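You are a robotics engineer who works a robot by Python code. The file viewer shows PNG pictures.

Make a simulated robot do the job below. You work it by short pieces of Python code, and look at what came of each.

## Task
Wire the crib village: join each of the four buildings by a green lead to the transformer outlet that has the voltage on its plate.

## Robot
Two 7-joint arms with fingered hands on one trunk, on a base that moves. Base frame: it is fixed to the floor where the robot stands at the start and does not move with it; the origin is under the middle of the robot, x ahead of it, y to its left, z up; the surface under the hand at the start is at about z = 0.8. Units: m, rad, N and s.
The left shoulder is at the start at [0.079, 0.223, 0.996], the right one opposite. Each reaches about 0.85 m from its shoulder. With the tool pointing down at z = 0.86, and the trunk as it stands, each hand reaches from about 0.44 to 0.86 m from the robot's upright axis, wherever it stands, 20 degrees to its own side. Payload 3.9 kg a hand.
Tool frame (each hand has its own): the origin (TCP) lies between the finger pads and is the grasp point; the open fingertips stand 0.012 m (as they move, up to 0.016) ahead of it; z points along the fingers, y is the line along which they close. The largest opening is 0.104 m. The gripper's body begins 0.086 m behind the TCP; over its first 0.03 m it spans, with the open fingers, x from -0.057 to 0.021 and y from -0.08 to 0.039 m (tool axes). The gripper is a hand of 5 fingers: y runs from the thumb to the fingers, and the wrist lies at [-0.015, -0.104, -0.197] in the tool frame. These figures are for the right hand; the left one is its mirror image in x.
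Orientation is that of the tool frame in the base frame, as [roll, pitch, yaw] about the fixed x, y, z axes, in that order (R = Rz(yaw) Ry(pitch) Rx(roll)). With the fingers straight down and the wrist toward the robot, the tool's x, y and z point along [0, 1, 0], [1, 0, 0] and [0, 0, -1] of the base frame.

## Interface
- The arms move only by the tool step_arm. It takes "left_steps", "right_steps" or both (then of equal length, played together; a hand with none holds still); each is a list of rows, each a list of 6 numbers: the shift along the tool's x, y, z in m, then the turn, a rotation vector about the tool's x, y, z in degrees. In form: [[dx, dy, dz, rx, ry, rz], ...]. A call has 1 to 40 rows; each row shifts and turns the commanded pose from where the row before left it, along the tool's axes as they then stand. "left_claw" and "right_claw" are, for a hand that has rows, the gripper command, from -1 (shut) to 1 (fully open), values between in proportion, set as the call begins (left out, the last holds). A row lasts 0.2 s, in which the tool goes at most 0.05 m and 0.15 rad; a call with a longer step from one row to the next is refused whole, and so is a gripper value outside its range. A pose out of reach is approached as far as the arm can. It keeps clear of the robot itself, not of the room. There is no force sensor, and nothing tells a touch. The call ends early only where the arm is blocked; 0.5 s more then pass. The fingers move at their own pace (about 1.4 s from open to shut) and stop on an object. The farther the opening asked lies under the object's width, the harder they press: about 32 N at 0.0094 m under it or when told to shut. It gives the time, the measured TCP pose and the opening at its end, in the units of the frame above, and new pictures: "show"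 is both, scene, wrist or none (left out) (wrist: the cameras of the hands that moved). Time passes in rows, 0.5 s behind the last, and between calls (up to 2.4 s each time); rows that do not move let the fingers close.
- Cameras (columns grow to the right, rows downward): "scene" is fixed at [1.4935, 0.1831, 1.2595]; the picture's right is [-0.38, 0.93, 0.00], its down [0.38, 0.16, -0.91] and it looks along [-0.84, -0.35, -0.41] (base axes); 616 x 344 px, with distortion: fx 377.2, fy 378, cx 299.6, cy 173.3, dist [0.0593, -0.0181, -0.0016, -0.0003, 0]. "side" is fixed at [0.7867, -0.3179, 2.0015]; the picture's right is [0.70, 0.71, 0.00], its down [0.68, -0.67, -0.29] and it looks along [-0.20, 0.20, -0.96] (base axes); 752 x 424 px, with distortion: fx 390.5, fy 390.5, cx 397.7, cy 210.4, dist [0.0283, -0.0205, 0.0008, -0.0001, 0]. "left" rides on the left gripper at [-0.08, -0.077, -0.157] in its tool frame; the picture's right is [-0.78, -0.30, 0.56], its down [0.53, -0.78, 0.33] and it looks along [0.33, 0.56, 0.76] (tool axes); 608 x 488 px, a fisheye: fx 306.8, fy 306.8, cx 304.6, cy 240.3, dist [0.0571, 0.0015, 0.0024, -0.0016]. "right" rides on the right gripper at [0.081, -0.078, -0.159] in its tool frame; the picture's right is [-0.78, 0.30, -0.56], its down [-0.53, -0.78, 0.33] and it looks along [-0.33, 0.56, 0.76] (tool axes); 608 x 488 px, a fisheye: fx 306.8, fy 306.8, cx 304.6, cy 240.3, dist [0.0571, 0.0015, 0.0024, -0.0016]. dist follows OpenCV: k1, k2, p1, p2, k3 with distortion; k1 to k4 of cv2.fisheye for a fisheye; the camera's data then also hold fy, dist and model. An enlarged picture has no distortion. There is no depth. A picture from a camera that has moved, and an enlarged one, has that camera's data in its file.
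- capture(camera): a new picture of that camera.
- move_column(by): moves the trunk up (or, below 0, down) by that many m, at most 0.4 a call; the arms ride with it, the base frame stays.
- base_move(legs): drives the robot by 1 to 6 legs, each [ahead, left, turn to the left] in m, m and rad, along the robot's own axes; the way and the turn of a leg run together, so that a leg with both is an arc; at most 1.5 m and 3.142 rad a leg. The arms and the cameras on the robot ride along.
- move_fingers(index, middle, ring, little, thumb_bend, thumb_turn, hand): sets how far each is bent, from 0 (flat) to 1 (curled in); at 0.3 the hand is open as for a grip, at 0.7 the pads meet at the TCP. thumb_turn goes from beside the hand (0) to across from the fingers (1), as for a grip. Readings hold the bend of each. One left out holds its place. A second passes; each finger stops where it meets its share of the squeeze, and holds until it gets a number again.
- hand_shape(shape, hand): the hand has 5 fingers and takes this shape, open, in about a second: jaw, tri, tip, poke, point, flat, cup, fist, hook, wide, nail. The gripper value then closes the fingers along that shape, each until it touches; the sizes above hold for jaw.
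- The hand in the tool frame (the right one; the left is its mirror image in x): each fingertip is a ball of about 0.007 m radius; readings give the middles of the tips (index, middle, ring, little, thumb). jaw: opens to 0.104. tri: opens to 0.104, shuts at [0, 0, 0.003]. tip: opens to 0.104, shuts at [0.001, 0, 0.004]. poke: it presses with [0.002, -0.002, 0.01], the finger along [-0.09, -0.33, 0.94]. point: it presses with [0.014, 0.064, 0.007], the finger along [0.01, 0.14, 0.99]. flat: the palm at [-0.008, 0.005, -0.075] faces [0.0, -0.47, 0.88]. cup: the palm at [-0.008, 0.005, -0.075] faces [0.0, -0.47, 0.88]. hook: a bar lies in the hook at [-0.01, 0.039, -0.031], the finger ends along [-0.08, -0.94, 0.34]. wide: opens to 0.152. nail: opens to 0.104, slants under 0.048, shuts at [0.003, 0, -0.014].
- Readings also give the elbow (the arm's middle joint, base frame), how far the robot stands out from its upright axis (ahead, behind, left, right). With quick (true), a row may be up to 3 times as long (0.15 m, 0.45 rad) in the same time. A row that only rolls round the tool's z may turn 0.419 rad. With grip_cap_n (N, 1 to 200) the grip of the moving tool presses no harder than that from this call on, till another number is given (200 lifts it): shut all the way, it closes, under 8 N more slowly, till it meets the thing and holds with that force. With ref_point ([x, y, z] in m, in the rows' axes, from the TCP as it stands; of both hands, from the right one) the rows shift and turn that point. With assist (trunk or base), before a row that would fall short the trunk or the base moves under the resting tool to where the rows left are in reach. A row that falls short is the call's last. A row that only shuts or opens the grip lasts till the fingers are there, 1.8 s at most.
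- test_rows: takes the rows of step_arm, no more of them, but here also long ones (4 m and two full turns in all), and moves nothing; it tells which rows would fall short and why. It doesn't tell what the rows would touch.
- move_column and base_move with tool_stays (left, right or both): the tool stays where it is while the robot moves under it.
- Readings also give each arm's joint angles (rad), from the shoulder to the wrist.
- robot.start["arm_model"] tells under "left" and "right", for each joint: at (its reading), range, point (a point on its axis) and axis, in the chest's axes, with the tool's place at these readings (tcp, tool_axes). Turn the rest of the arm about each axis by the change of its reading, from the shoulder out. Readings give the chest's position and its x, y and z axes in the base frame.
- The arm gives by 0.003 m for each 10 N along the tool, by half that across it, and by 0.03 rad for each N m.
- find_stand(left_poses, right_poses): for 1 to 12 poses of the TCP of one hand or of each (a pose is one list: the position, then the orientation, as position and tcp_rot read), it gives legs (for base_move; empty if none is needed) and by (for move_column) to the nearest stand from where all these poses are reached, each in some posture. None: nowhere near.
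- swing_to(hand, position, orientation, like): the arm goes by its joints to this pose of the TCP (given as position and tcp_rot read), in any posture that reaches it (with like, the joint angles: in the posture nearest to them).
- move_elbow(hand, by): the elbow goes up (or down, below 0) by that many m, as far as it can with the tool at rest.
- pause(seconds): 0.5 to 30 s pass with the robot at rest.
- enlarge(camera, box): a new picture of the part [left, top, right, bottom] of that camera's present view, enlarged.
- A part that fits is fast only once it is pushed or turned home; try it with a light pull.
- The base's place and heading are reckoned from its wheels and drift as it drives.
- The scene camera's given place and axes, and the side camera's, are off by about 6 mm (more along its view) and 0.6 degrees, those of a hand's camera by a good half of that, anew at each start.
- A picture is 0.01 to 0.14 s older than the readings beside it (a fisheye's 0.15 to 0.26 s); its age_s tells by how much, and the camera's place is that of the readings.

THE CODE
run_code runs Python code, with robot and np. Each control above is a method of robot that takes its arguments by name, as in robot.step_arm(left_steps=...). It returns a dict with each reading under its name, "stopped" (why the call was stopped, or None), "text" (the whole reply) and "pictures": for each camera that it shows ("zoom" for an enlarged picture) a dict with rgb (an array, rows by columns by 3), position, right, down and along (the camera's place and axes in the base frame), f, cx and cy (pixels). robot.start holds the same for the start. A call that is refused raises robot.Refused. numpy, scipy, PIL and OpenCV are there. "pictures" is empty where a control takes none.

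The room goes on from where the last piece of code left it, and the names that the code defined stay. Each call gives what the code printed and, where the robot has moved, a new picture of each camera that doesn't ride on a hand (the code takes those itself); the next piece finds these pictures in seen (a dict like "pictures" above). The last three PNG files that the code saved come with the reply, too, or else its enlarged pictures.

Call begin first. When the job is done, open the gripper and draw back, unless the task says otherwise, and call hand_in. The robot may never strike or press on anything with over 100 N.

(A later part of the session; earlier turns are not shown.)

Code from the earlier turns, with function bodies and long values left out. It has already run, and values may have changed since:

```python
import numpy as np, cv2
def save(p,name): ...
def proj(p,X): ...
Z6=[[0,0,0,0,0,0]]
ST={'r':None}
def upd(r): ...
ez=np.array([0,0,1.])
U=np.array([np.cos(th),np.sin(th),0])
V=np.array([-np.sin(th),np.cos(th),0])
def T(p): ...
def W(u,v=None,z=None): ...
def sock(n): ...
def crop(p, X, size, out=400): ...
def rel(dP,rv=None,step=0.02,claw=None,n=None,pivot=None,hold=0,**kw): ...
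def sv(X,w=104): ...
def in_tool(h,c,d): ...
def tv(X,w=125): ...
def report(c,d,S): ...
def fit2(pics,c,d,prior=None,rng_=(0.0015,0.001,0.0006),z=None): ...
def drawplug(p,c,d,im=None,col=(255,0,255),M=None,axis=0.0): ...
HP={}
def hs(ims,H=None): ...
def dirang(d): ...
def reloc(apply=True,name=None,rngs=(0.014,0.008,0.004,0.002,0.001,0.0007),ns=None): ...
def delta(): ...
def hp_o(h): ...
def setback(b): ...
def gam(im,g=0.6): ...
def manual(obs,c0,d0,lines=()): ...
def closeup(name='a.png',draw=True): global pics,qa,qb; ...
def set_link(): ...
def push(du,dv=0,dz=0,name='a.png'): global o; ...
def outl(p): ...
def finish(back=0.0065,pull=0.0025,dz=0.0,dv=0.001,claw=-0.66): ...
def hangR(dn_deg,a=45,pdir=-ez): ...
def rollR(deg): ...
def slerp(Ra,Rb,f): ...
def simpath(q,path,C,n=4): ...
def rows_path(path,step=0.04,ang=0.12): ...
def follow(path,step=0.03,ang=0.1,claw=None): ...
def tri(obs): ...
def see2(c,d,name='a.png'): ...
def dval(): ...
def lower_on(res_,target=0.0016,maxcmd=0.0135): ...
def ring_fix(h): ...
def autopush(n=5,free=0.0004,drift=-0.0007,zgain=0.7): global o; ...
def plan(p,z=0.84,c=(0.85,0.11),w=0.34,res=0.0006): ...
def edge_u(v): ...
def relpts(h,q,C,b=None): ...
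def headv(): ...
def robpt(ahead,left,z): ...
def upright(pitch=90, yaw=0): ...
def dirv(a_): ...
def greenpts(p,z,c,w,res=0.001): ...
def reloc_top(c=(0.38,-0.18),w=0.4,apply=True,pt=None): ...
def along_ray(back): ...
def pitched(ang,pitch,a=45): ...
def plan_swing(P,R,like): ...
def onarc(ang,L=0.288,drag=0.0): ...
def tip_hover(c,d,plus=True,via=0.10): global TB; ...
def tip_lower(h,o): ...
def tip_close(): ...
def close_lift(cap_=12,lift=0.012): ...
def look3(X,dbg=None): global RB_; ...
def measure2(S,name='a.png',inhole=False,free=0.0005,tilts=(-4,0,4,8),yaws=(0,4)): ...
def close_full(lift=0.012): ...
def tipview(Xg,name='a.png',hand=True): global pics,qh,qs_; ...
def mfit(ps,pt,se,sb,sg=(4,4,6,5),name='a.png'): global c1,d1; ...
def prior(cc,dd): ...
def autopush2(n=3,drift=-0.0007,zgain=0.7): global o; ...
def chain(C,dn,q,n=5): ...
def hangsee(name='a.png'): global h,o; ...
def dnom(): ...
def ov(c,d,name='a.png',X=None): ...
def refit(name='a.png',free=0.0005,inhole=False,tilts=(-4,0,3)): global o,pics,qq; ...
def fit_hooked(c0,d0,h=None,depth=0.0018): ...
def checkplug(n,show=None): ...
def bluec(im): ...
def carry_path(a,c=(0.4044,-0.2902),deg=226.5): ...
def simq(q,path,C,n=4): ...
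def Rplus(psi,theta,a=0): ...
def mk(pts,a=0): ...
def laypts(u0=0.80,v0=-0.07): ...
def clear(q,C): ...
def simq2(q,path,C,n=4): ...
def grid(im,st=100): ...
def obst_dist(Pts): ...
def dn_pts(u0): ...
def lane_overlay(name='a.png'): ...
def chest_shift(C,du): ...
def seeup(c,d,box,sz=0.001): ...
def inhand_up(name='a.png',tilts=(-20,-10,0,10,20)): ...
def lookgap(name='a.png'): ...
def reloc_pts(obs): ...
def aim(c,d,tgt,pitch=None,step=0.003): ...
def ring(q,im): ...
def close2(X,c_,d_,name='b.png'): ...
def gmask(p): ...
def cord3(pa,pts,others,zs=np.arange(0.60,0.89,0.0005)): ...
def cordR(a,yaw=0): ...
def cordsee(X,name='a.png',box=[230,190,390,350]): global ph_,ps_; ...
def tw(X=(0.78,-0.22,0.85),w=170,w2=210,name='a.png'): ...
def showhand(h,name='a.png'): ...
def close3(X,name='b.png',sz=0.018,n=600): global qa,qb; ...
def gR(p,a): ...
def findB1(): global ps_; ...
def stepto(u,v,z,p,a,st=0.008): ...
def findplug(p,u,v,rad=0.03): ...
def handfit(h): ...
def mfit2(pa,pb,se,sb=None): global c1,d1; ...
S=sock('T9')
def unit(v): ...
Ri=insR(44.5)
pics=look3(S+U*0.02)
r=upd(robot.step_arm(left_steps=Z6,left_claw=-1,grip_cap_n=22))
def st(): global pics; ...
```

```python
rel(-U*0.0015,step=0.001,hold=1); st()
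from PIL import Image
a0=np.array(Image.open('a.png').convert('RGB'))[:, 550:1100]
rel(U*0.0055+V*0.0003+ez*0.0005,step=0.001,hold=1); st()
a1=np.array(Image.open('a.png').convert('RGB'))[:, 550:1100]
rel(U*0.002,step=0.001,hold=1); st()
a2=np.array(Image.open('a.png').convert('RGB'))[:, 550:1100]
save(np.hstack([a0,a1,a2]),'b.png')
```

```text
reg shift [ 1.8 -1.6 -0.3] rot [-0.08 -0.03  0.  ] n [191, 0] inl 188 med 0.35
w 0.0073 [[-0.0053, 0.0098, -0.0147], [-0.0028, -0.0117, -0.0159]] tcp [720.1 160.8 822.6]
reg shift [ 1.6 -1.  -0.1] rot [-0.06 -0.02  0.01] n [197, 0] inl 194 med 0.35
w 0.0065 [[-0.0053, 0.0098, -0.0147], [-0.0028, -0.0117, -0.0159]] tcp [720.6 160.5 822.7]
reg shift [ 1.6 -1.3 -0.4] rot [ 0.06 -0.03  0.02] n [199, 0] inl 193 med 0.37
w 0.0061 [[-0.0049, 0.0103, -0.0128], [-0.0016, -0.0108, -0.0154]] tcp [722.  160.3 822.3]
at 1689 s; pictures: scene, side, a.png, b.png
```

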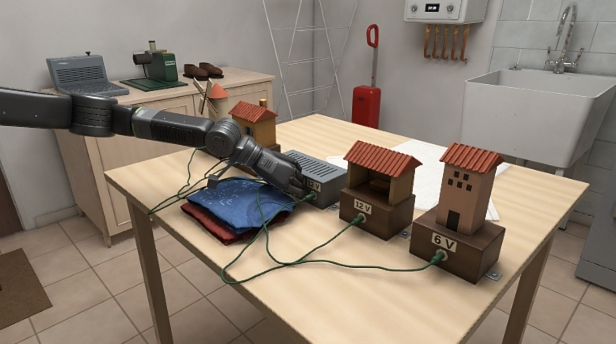

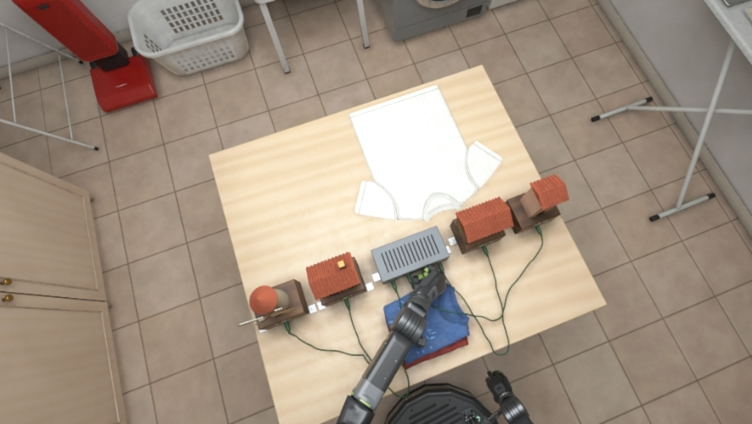

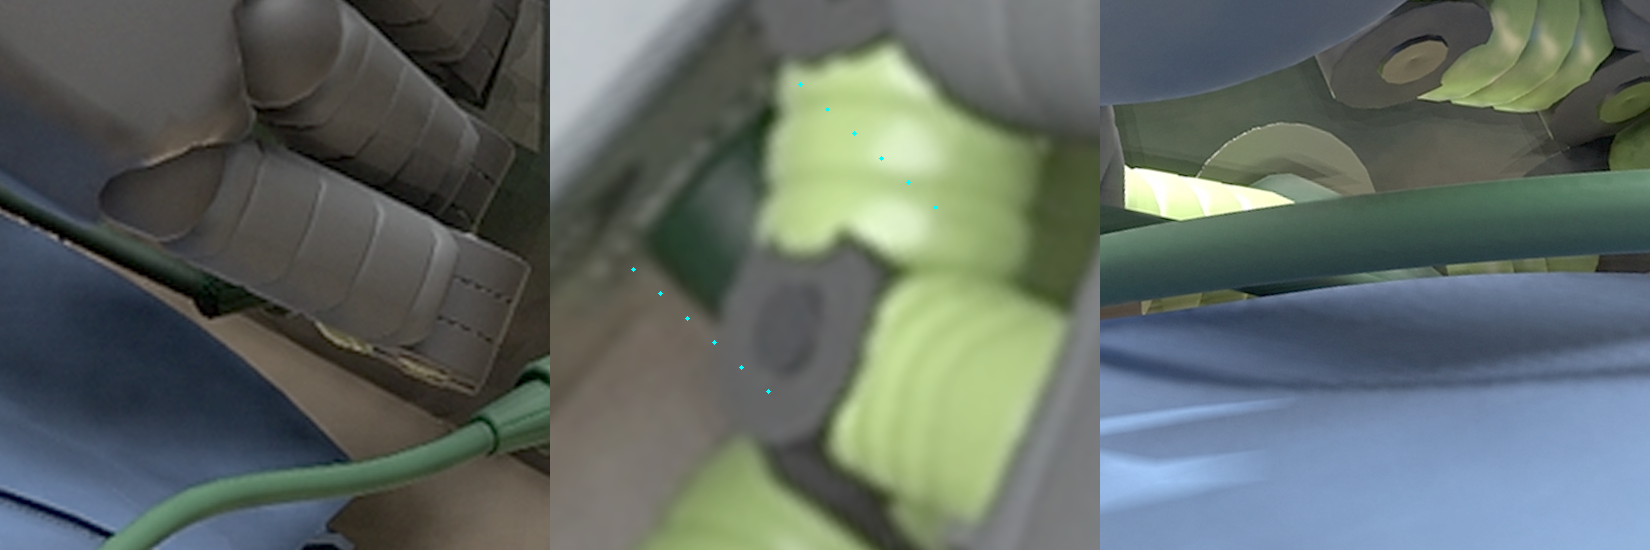

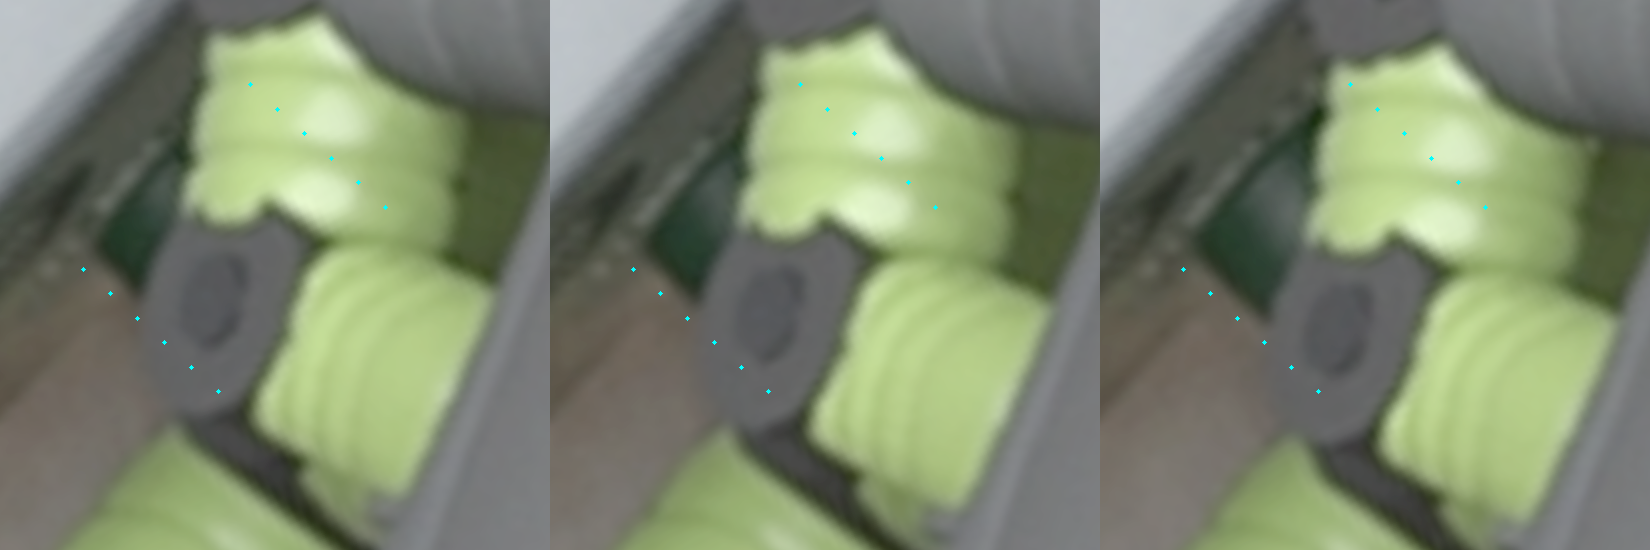

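```python
rel(-U*0.0018,step=0.001,hold=0)
r=upd(robot.step_arm(left_steps=Z6,left_claw=-0.71)); print('open',r['left_grip_width'])
rel(U*0.004+ez*0.012,step=0.004); rel(U*0.010+ez*0.03,step=0.01); rel(U*0.05+ez*0.06,step=0.02,hold=1)
o,pics=checkplug('T9')
save(hs([sv(S+ez*0.01+U*0.03-V*0.025,110),tv(S+U*0.04-V*0.025,110)],500),'b.png')
```

```text
open 0.0159
T9 [26, 43] tip rel socket (u,v,z) mm [-9.42  0.14 -0.27]  yaw -1.8 pitch -0.9
at 1696 s; pictures: scene, side, b.png
```

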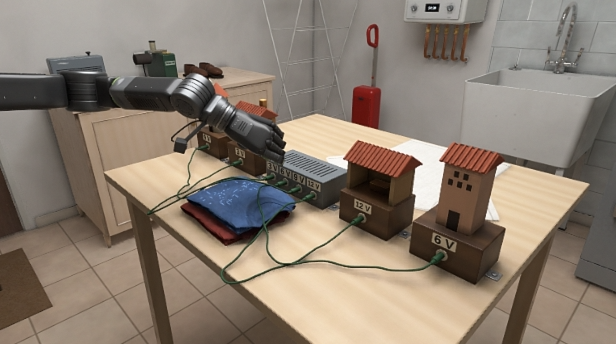

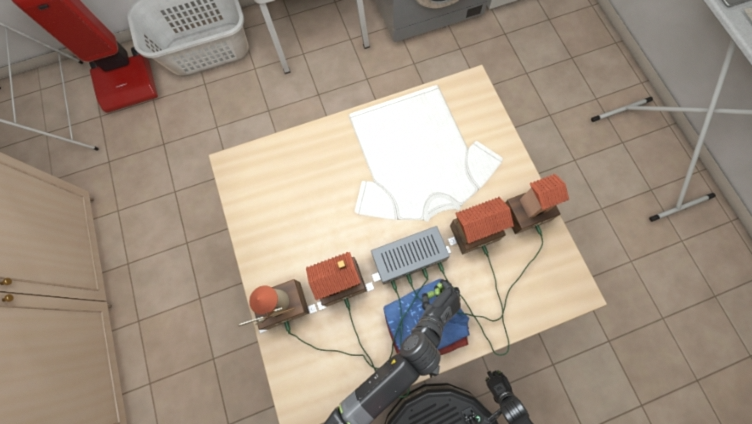

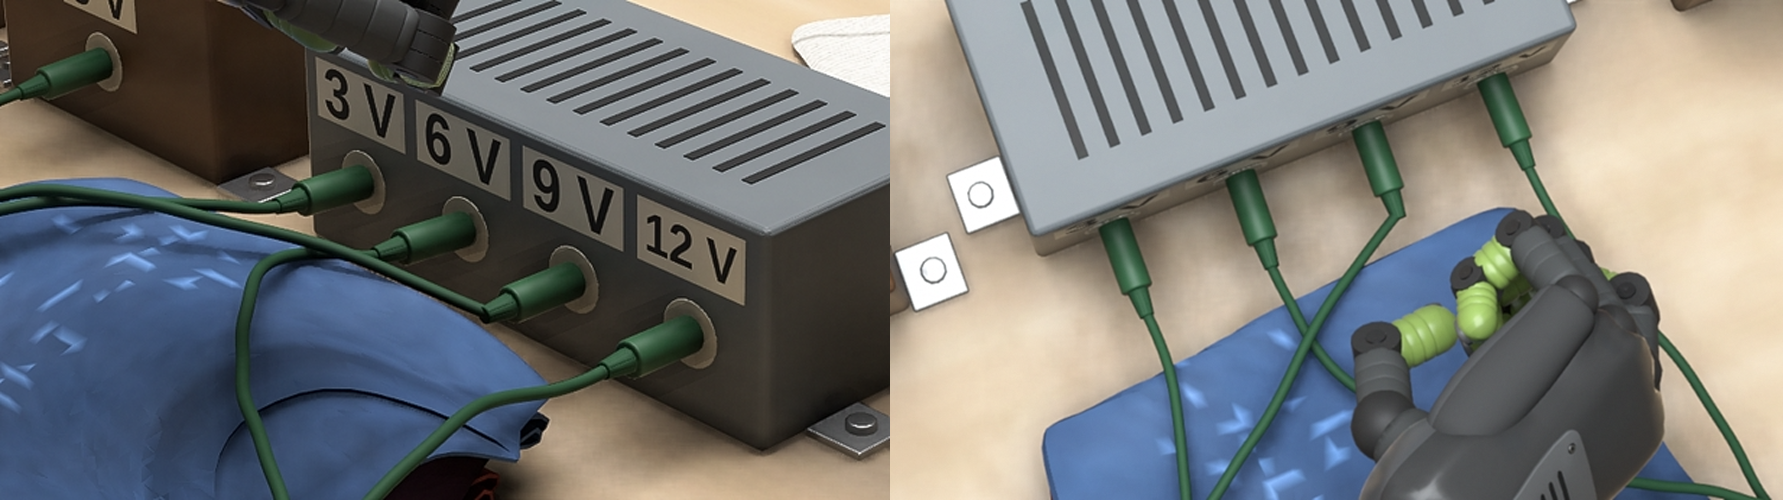

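```python
ok=follow([((0.85,0.10,0.99),Ri),((0.93,-0.05,1.04),Ri)],step=0.03)
res8={}
for n in ['mill','house','stable','tower','T3','T6','T9','T12']:
    res8[n]=checkplug(n)
ims=[]
for n in res8:
    o,pp=res8[n]; S_=sock(n)
    q=crop(pp[0],S_+U*0.01+ez*0.012,0.075,350); q2=crop(pp[1],S_+U*0.012,0.05,350)
    ims.append(np.vstack([gam(q['rgb'],0.7),gam(q2['rgb'],0.8)]))
save(np.hstack(ims[:4]),'a.png'); save(np.hstack(ims[4:]),'b.png')
```

```text
(0.85, 0.1, 0.99) err 0.9 [1.599, 0.279, -1.382, 1.784, 0.944, -0.965, -0.284] elbow [ 1.04 -0.3   1.09] w 0.0154
(0.93, -0.05, 1.04) err 1.6 [1.663, 0.791, -1.248, 2.229, 1.222, -1.011, -0.365] elbow [ 1.13 -0.44  1.11] w 0.0154
mill [24, 44] tip rel socket (u,v,z) mm [-9.4   0.14 -0.05]  yaw 0.5 pitch 0.4
house [27, 46] tip rel socket (u,v,z) mm [-9.41  0.08 -0.02]  yaw -0.6 pitch 1.5
stable [26, 44] tip rel socket (u,v,z) mm [-9.32  0.16 -0.25]  yaw -1.0 pitch -0.2
tower [39, 44] tip rel socket (u,v,z) mm [-9.36  0.31 -0.46]  yaw -2.2 pitch -0.5
T3 [27, 44] tip rel socket (u,v,z) mm [-9.06  0.1  -0.6 ]  yaw -0.3 pitch -5.2
T6 [24, 44] tip rel socket (u,v,z) mm [-9.17  0.22 -0.61]  yaw -2.2 pitch -4.6
T9 [25, 43] tip rel socket (u,v,z) mm [-9.45  0.17 -0.33]  yaw -1.8 pitch -1.1
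T12 [27, 45] tip rel socket (u,v,z) mm [-9.25  0.03 -0.43]  yaw 0.1 pitch -2.4
at 1699 s; pictures: scene, side, a.png, b.png
```

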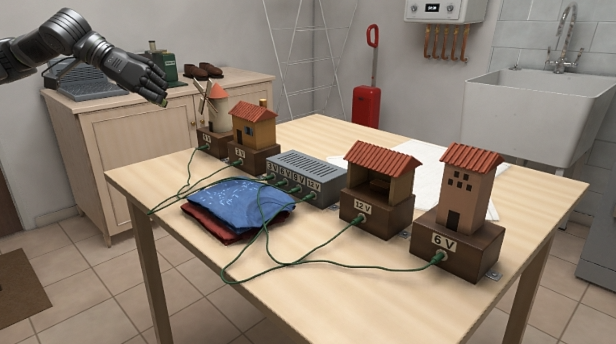

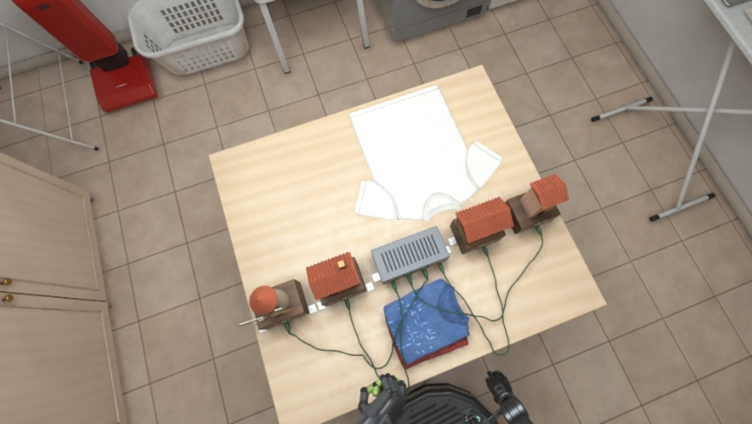

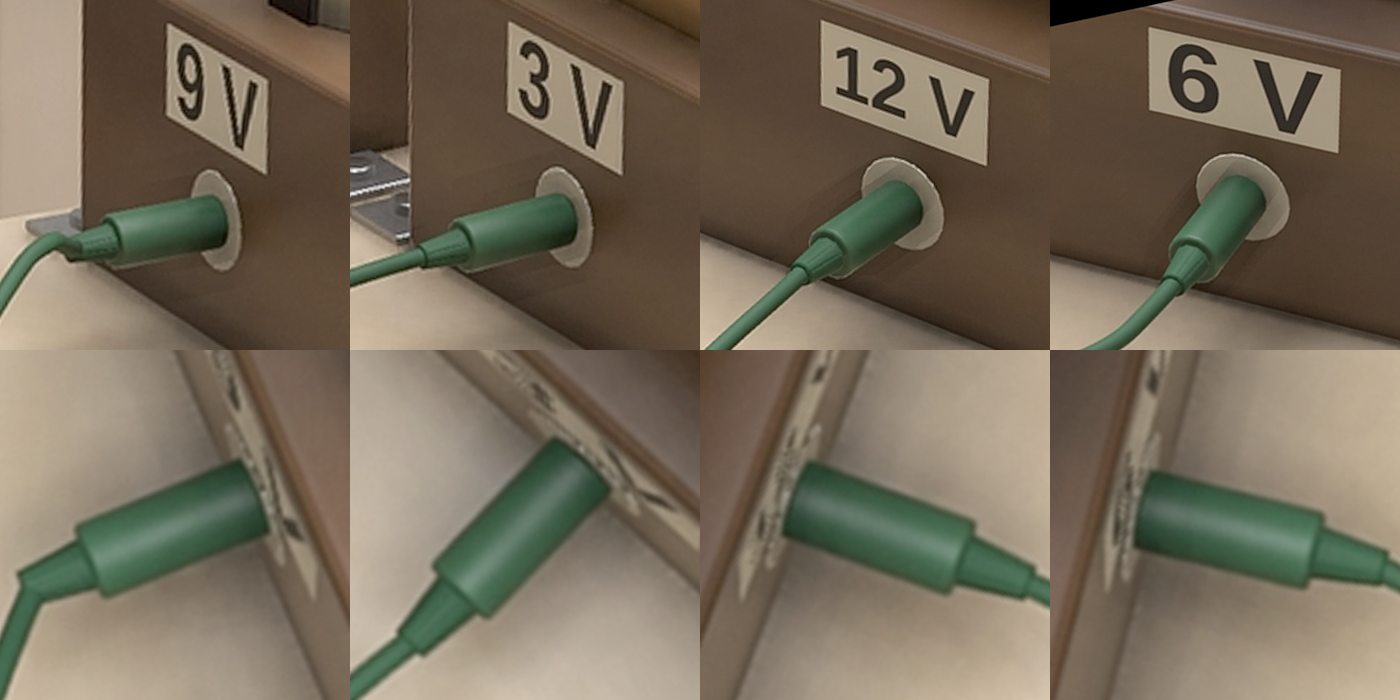

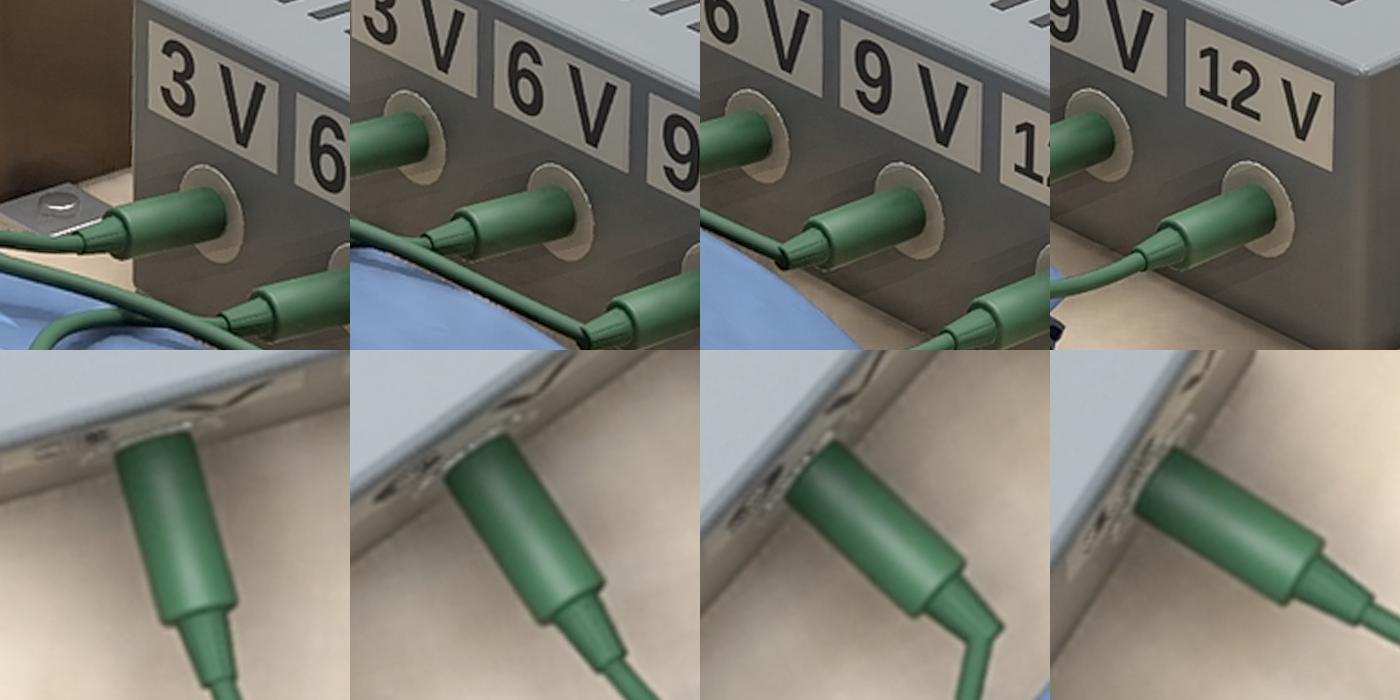

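```python
S=sock('T3'); oc,od=res8['T3'][0]['c'],res8['T3'][0]['d']
ok=follow([((0.85,0.03,0.99),Ri),((0.76,0.062,0.92),Ri),((0.727,0.062,0.87),Ri),((0.722,0.062,0.845),Ri)],step=0.015,claw=-0.70)
robot.pause(seconds=0.5); r=upd(robot.pause(seconds=0.5))
pics=look3(S+U*0.02); HP['c'],HP['d']=in_tool(pics[0],oc,od); print(delta(),(T(pics[0]['tool'][0])*1000).round(1))
qq=ov(oc,od,'a.png')
save(hs([sv(S+U*0.05+ez*0.02,140),tv(S+U*0.05,120)],500),'b.png')
```

```text
(0.85, 0.03, 0.99) err 3.1 [1.592, 0.48, -1.368, 1.897, 1.03, -0.922, -0.375] elbow [ 1.07 -0.36  1.09] w 0.0163
(0.76, 0.062, 0.92) err 2.2 [1.501, 0.29, -1.443, 1.456, 1.082, -0.705, -0.628] elbow [ 1.05 -0.3   1.06] w 0.0163
(0.727, 0.062, 0.87) err 2.1 [1.433, 0.222, -1.464, 1.257, 1.154, -0.597, -0.798] elbow [ 1.05 -0.28  1.03] w 0.0163
(0.722, 0.062, 0.845) err 1.0 [1.393, 0.204, -1.475, 1.213, 1.143, -0.555, -0.826] elbow [ 1.05 -0.27  1.02] w 0.0163
reg shift [ 1.3 -1.1 -0.2] rot [-0.02 -0.03  0.01] n [305, 36] inl 335 med 0.30
delta 21.3 back 10.4 side 1.8 [724.4  61.9 845.8]
at 1707 s; pictures: scene, side, a.png, b.png
```

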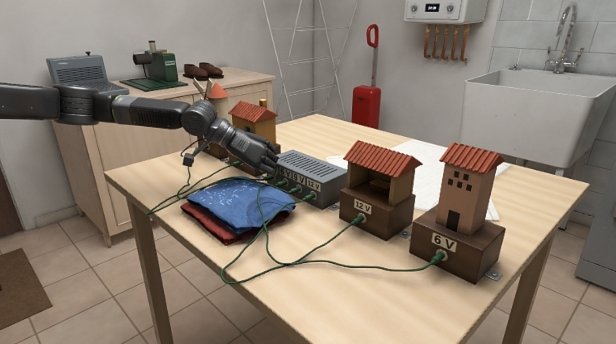

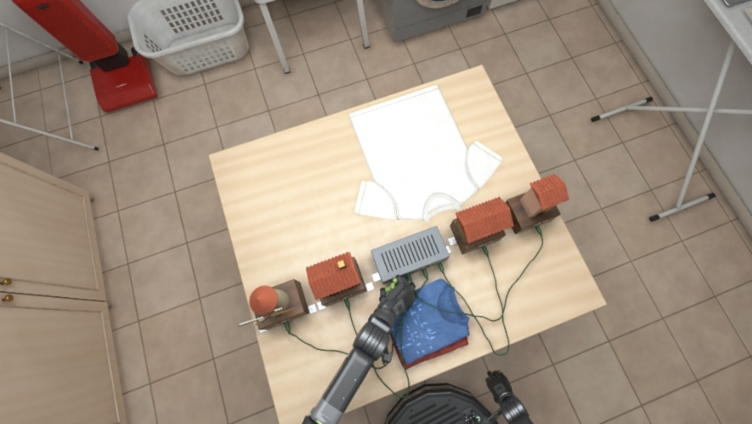

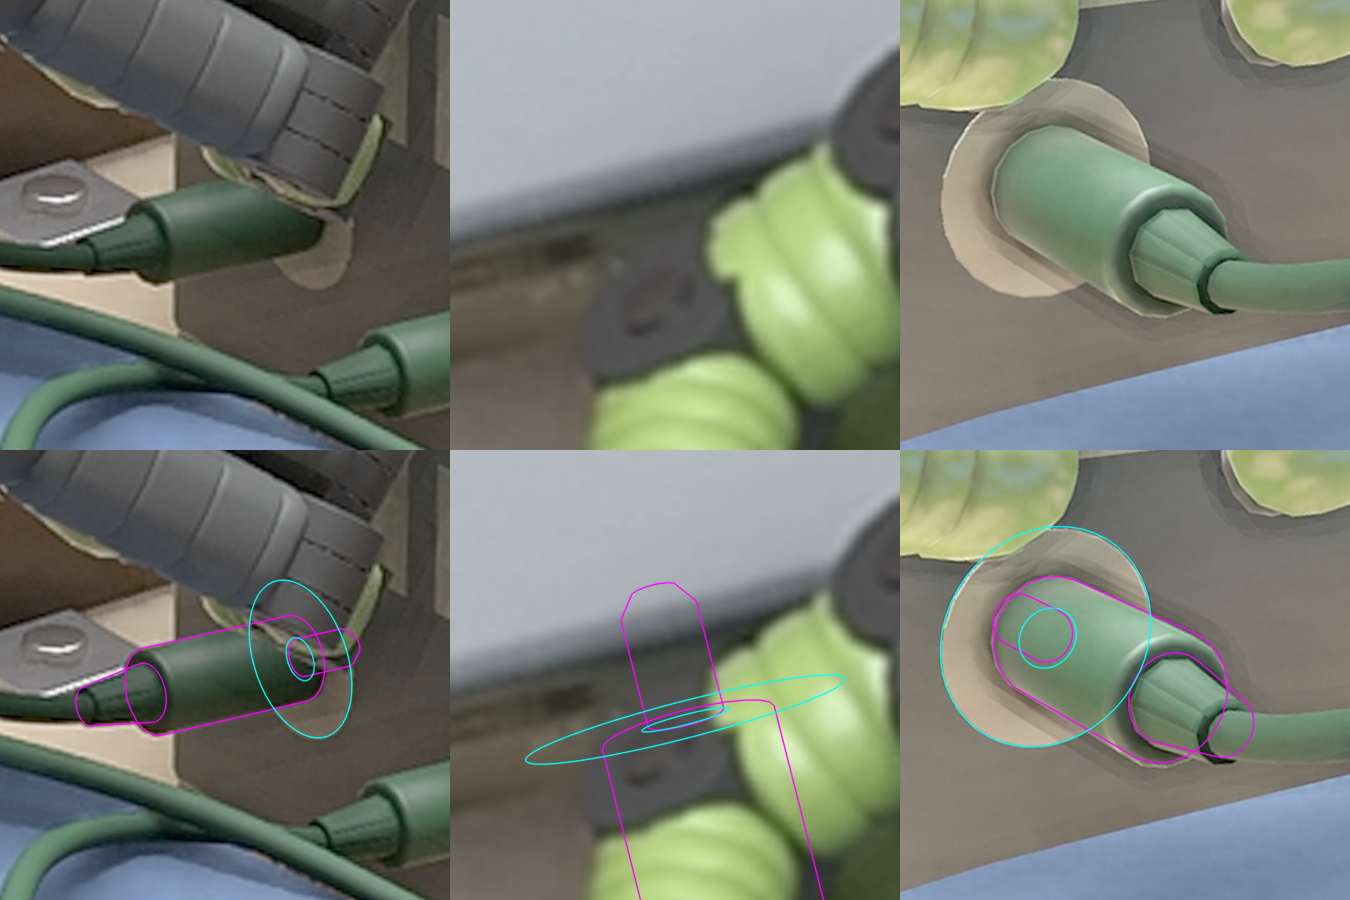

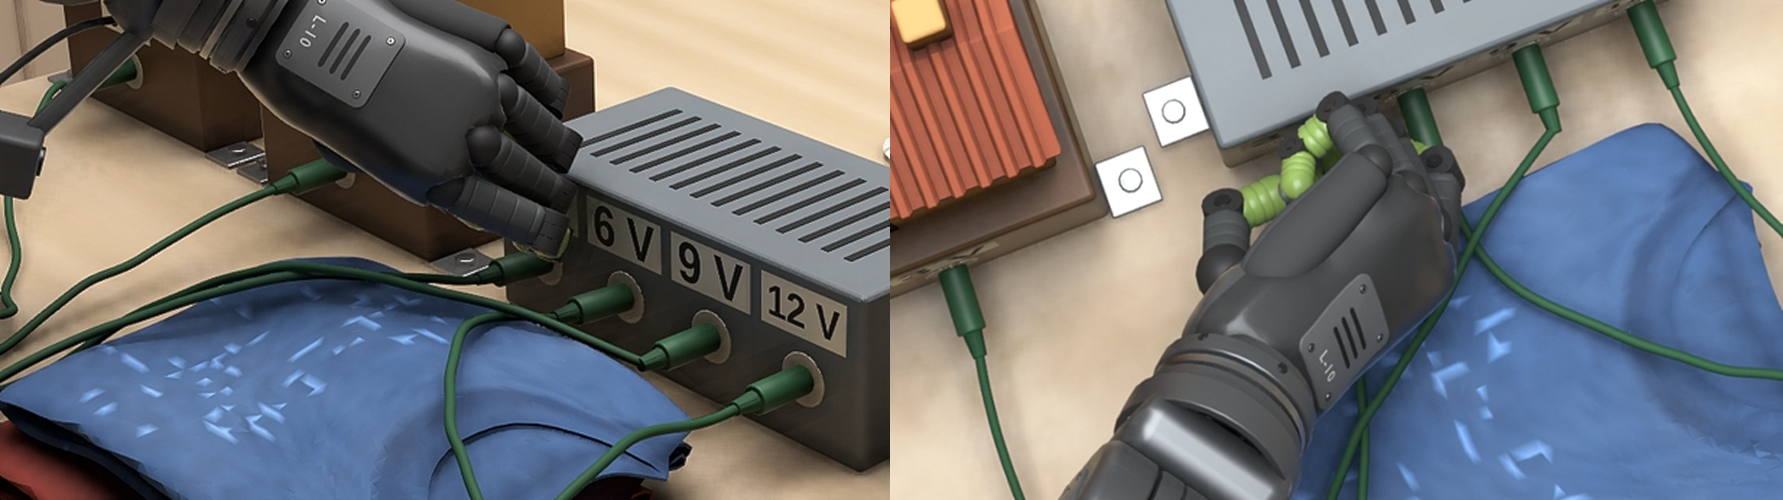

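```python
rel(-ez*0.0205-V*0.0012-U*0.0004,step=0.003,hold=2)
pics=look3(S+U*0.02); HP['c'],HP['d']=in_tool(pics[0],oc,od); print(delta(),(T(pics[0]['tool'][0])*1000).round(1))
qq=ov(oc,od,'a.png')
save(hs([sv(S+U*0.05+ez*0.02,140),tv(S+U*0.05,120)],500),'b.png')
```

```text
reg shift [ 0.4 -0.3 -0.5] rot [-0.01 -0.01 -0.01] n [202, 0] inl 200 med 0.32
delta 0.5 back 7.2 side 1.0 [723.1  61.1 824.8]
at 1709 s; pictures: scene, side, a.png, b.png
```

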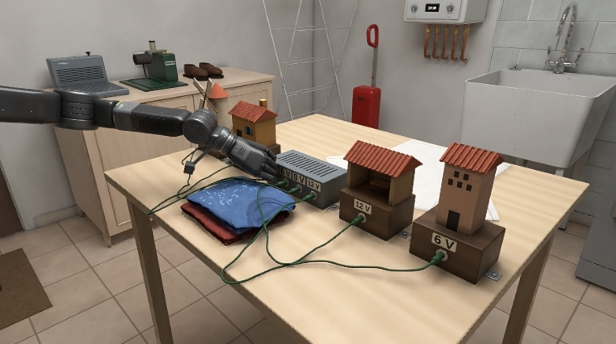

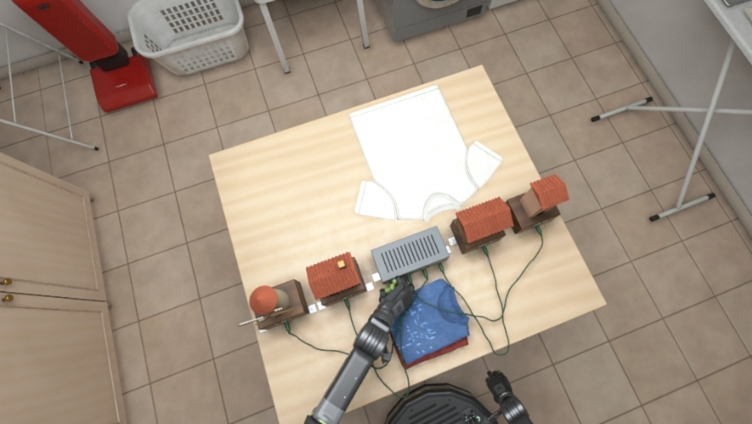

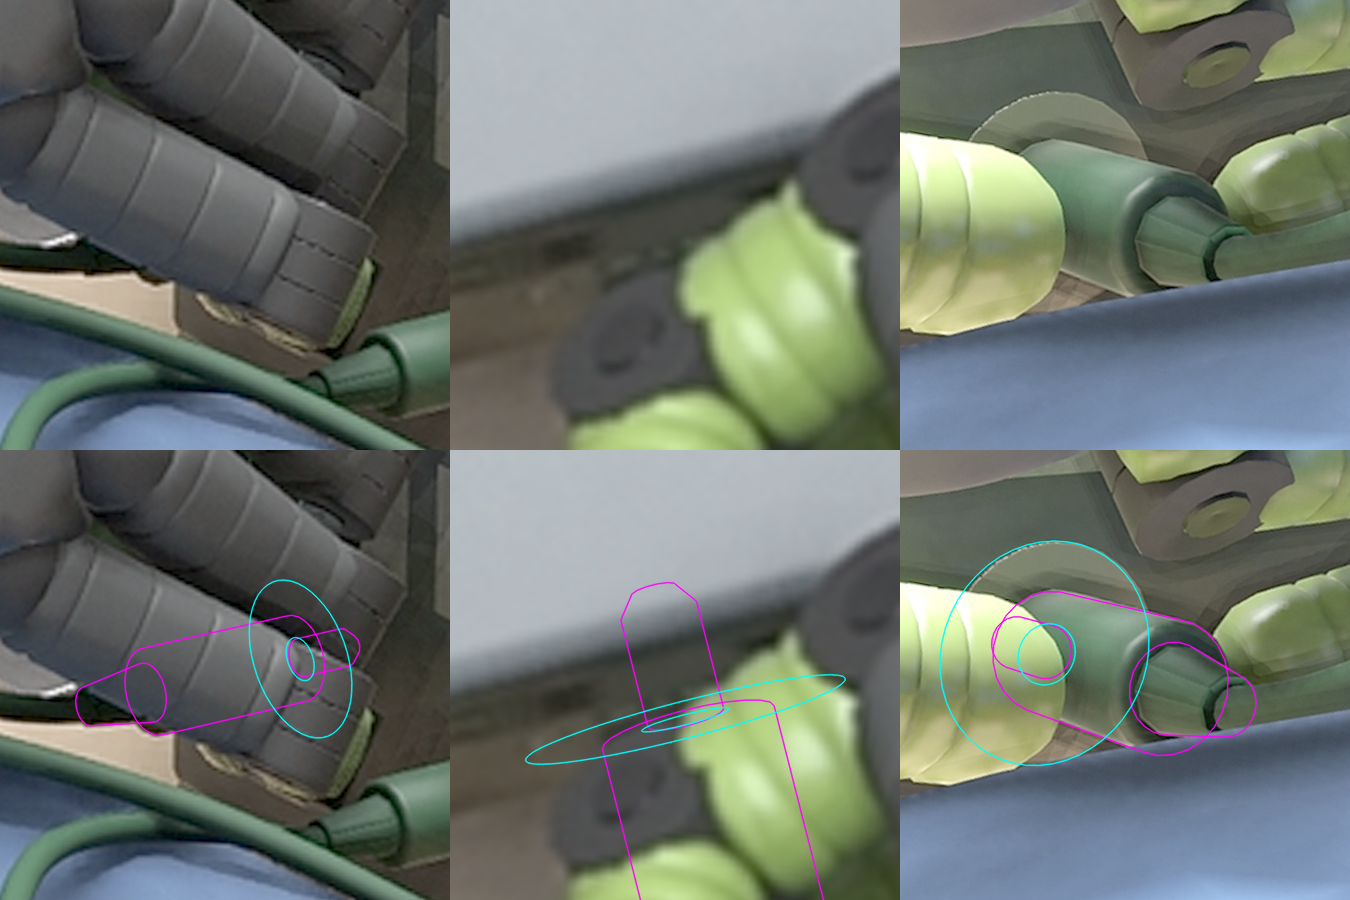

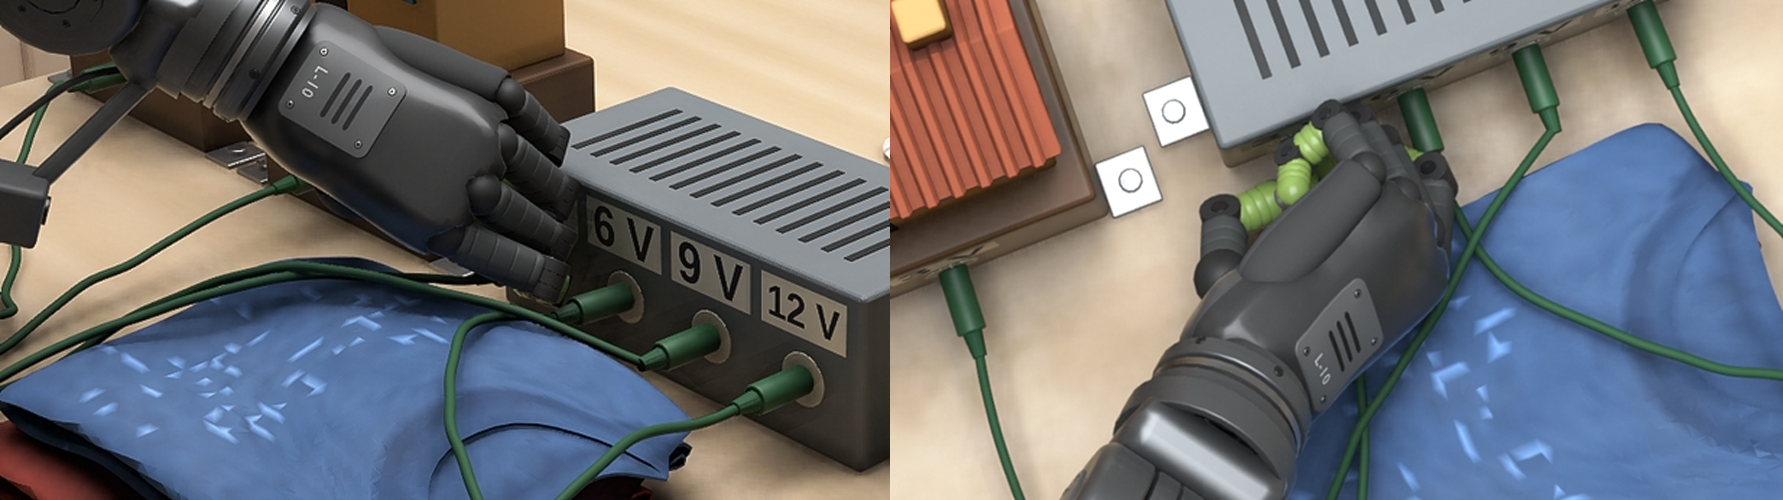

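```python
r=upd(robot.step_arm(left_steps=Z6,left_claw=-1,grip_cap_n=8)); r=upd(robot.pause(seconds=0.5)); print(r['left_grip_width'],np.array(r['left_fingertips'])[[0,4]].tolist())
r=upd(robot.step_arm(left_steps=Z6,left_claw=-1,grip_cap_n=20)); print(r['left_grip_width'],np.array(r['left_fingertips'])[[0,4]].tolist())
tiles=[]
def snap(lbl):
    global pics
    pics=look3(S+U*0.02); r=ST['r']; print(lbl,'w',r['left_grip_width'],np.array(r['left_fingertips'])[[0,4]].tolist(),'tcp',(T(pics[0]['tool'][0])*1000).round(1))
    k=fit2([pics[0]],oc,od,prior=lambda cc,dd:np.r_[(cc+dd*(((S-cc)@U)/(dd@U))-S)@V/0.0004,(cc+dd*(((S-cc)@U)/(dd@U))-S)[2]/0.0004,(cc-oc)@U/0.003],rng_=(0.002,0.001,0.0006)); print(k['n'],end=' '); report(k['c'],k['d'],S)
    q=crop(pics[0],oc-od*0.004,0.04,450); q['rgb']=gam(q['rgb'],0.6); tiles.append(drawplug(q,oc,od))
snap('gripped')
rel(-U*0.005-ez*0.0012-V*0.0003,step=0.001,hold=1); snap('pushed')
rel(U*0.0045+ez*0.0004,step=0.001,hold=0); rel(U*0.0025,step=0.001,hold=1); snap('pulled')
save(np.hstack(tiles),'a.png')
```

```text
0.0086 [[-0.0026, 0.0105, -0.0133], [-0.0022, -0.0126, -0.0167]]
0.0076 [[-0.0026, 0.0105, -0.0133], [-0.0022, -0.0126, -0.0167]]
reg shift [ 0.5 -0.1 -0.7] rot [-0.07 -0.02 -0.03] n [206, 0] inl 200 med 0.29
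gripped w 0.0076 [[-0.0026, 0.0105, -0.0133], [-0.0022, -0.0126, -0.0167]] tcp [723.3  61.9 825.1]
[17] tip rel socket (u,v,z) mm [-4.76  0.93 -0.15]  yaw -6.2 pitch -6.3
reg shift [ 0.7 -0.6 -0.4] rot [-0.03 -0.01 -0.03] n [207, 0] inl 202 med 0.29
pushed w 0.0075 [[-0.0039, 0.011, -0.0129], [-0.0025, -0.0114, -0.0163]] tcp [723.   62.  825.2]
[14] tip rel socket (u,v,z) mm [-9.02  0.19 -0.18]  yaw -0.1 pitch -3.7
reg shift [ 0.6 -0.3 -0.7] rot [-0.05 -0.02  0.  ] n [196, 0] inl 191 med 0.25
pulled w 0.0066 [[-0.0039, 0.011, -0.0129], [-0.0026, -0.0115, -0.0161]] tcp [723.   61.3 825. ]
[17] tip rel socket (u,v,z) mm [-5.33  0.92 -0.15]  yaw -6.2 pitch -4.5
at 1715 s; pictures: scene, side, a.png
```

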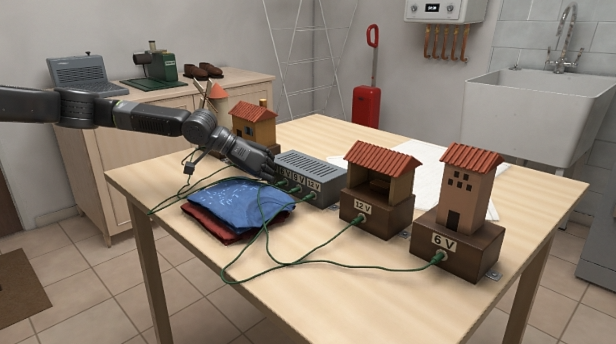

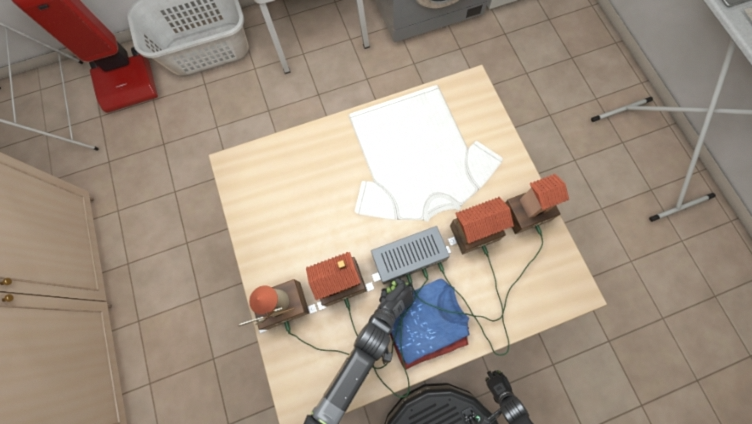

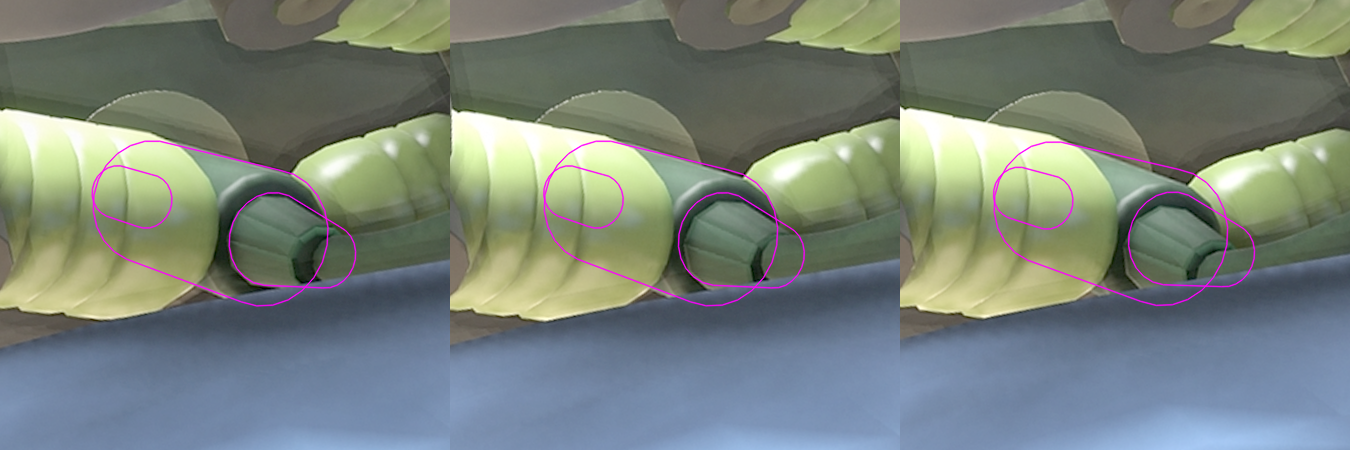

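```python
rel(U*0.002,step=0.001,hold=1); snap('pulled more')
q=crop(pics[2],S+U*0.012,0.04,450); tiles.append(drawplug(q,oc,od))
q=crop(pics[1],S+U*0.025,0.05,450); q['rgb']=gam(q['rgb'],0.6); tiles.append(drawplug(q,oc,od))
save(np.hstack(tiles[2:]),'a.png')
```

```text
reg shift [ 0.4 -0.4 -0.5] rot [-0.05 -0.02 -0.01] n [193, 0] inl 190 med 0.25
pulled more w 0.006 [[-0.0033, 0.0116, -0.0117], [-0.0004, -0.0109, -0.0162]] tcp [724.9  60.5 825. ]
[10] tip rel socket (u,v,z) mm [-11.17  -0.02  -0.15]  yaw 0.4 pitch -2.2
at 1716 s; pictures: scene, side, a.png
```

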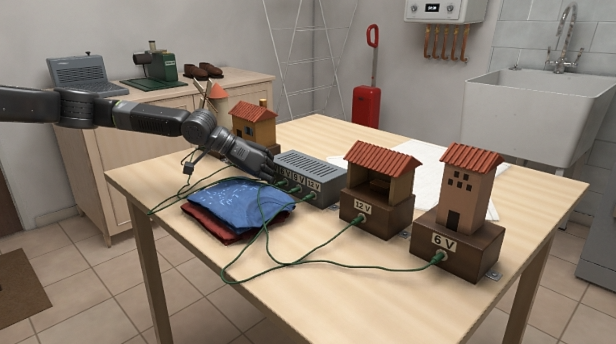

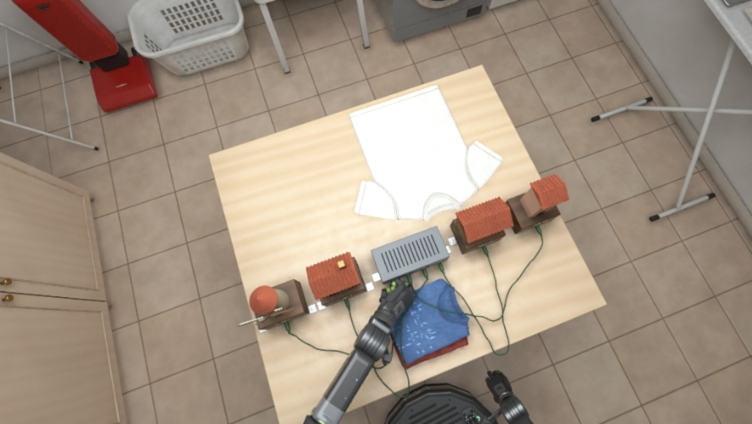

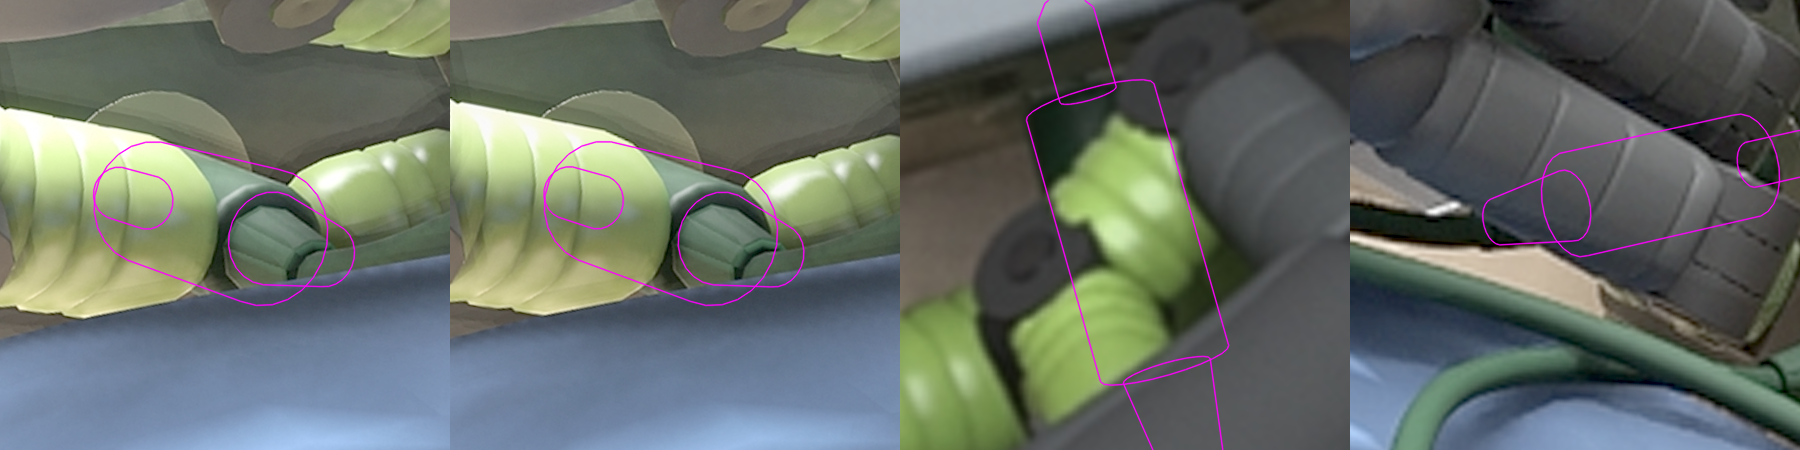

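```python
rel(-U*0.006,step=0.001,hold=1); rel(U*0.0025,step=0.001,hold=0)
r=upd(robot.step_arm(left_steps=Z6,left_claw=-0.71)); print('open',r['left_grip_width'])
rel(U*0.004+ez*0.012,step=0.004); rel(U*0.010+ez*0.03,step=0.01); rel(U*0.05+ez*0.06,step=0.02,hold=1)
ok=follow([((0.86,0.0,1.0),Ri),((0.95,-0.10,1.05),Ri)],step=0.03)
for n in ['mill','house','stable','tower','T3','T6','T9','T12']:
    res8[n]=checkplug(n)
save(hs([sv(W(0.85,0.08,0.83),420),tv(W(0.85,0.12,0.83),430)],550),'a.png')
```

```text
open 0.0151
(0.86, 0.0, 1.0) err 2.2 [1.588, 0.583, -1.33, 1.967, 1.098, -0.925, -0.424] elbow [ 1.08 -0.38  1.09] w 0.015
(0.95, -0.1, 1.05) err 2.0 [1.7, 0.967, -1.216, 2.293, 1.375, -0.988, -0.471] elbow [ 1.18 -0.47  1.12] w 0.015
mill [24, 44] tip rel socket (u,v,z) mm [-9.4   0.13 -0.08]  yaw 0.6 pitch 0.4
house [26, 45] tip rel socket (u,v,z) mm [-9.42  0.11 -0.  ]  yaw -0.7 pitch 1.5
stable [28, 44] tip rel socket (u,v,z) mm [-9.34  0.16 -0.28]  yaw -1.0 pitch -0.2
tower [39, 45] tip rel socket (u,v,z) mm [-9.34  0.3  -0.39]  yaw -2.2 pitch -0.4
T3 [30, 44] tip rel socket (u,v,z) mm [-8.97  0.25 -0.55]  yaw -2.4 pitch -3.9
T6 [22, 44] tip rel socket (u,v,z) mm [-9.18  0.23 -0.67]  yaw -2.2 pitch -4.8
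T9 [25, 43] tip rel socket (u,v,z) mm [-9.45  0.17 -0.3 ]  yaw -1.8 pitch -1.0
T12 [26, 44] tip rel socket (u,v,z) mm [-9.25  0.05 -0.44]  yaw 0.0 pitch -2.4
at 1727 s; pictures: scene, side, a.png
```

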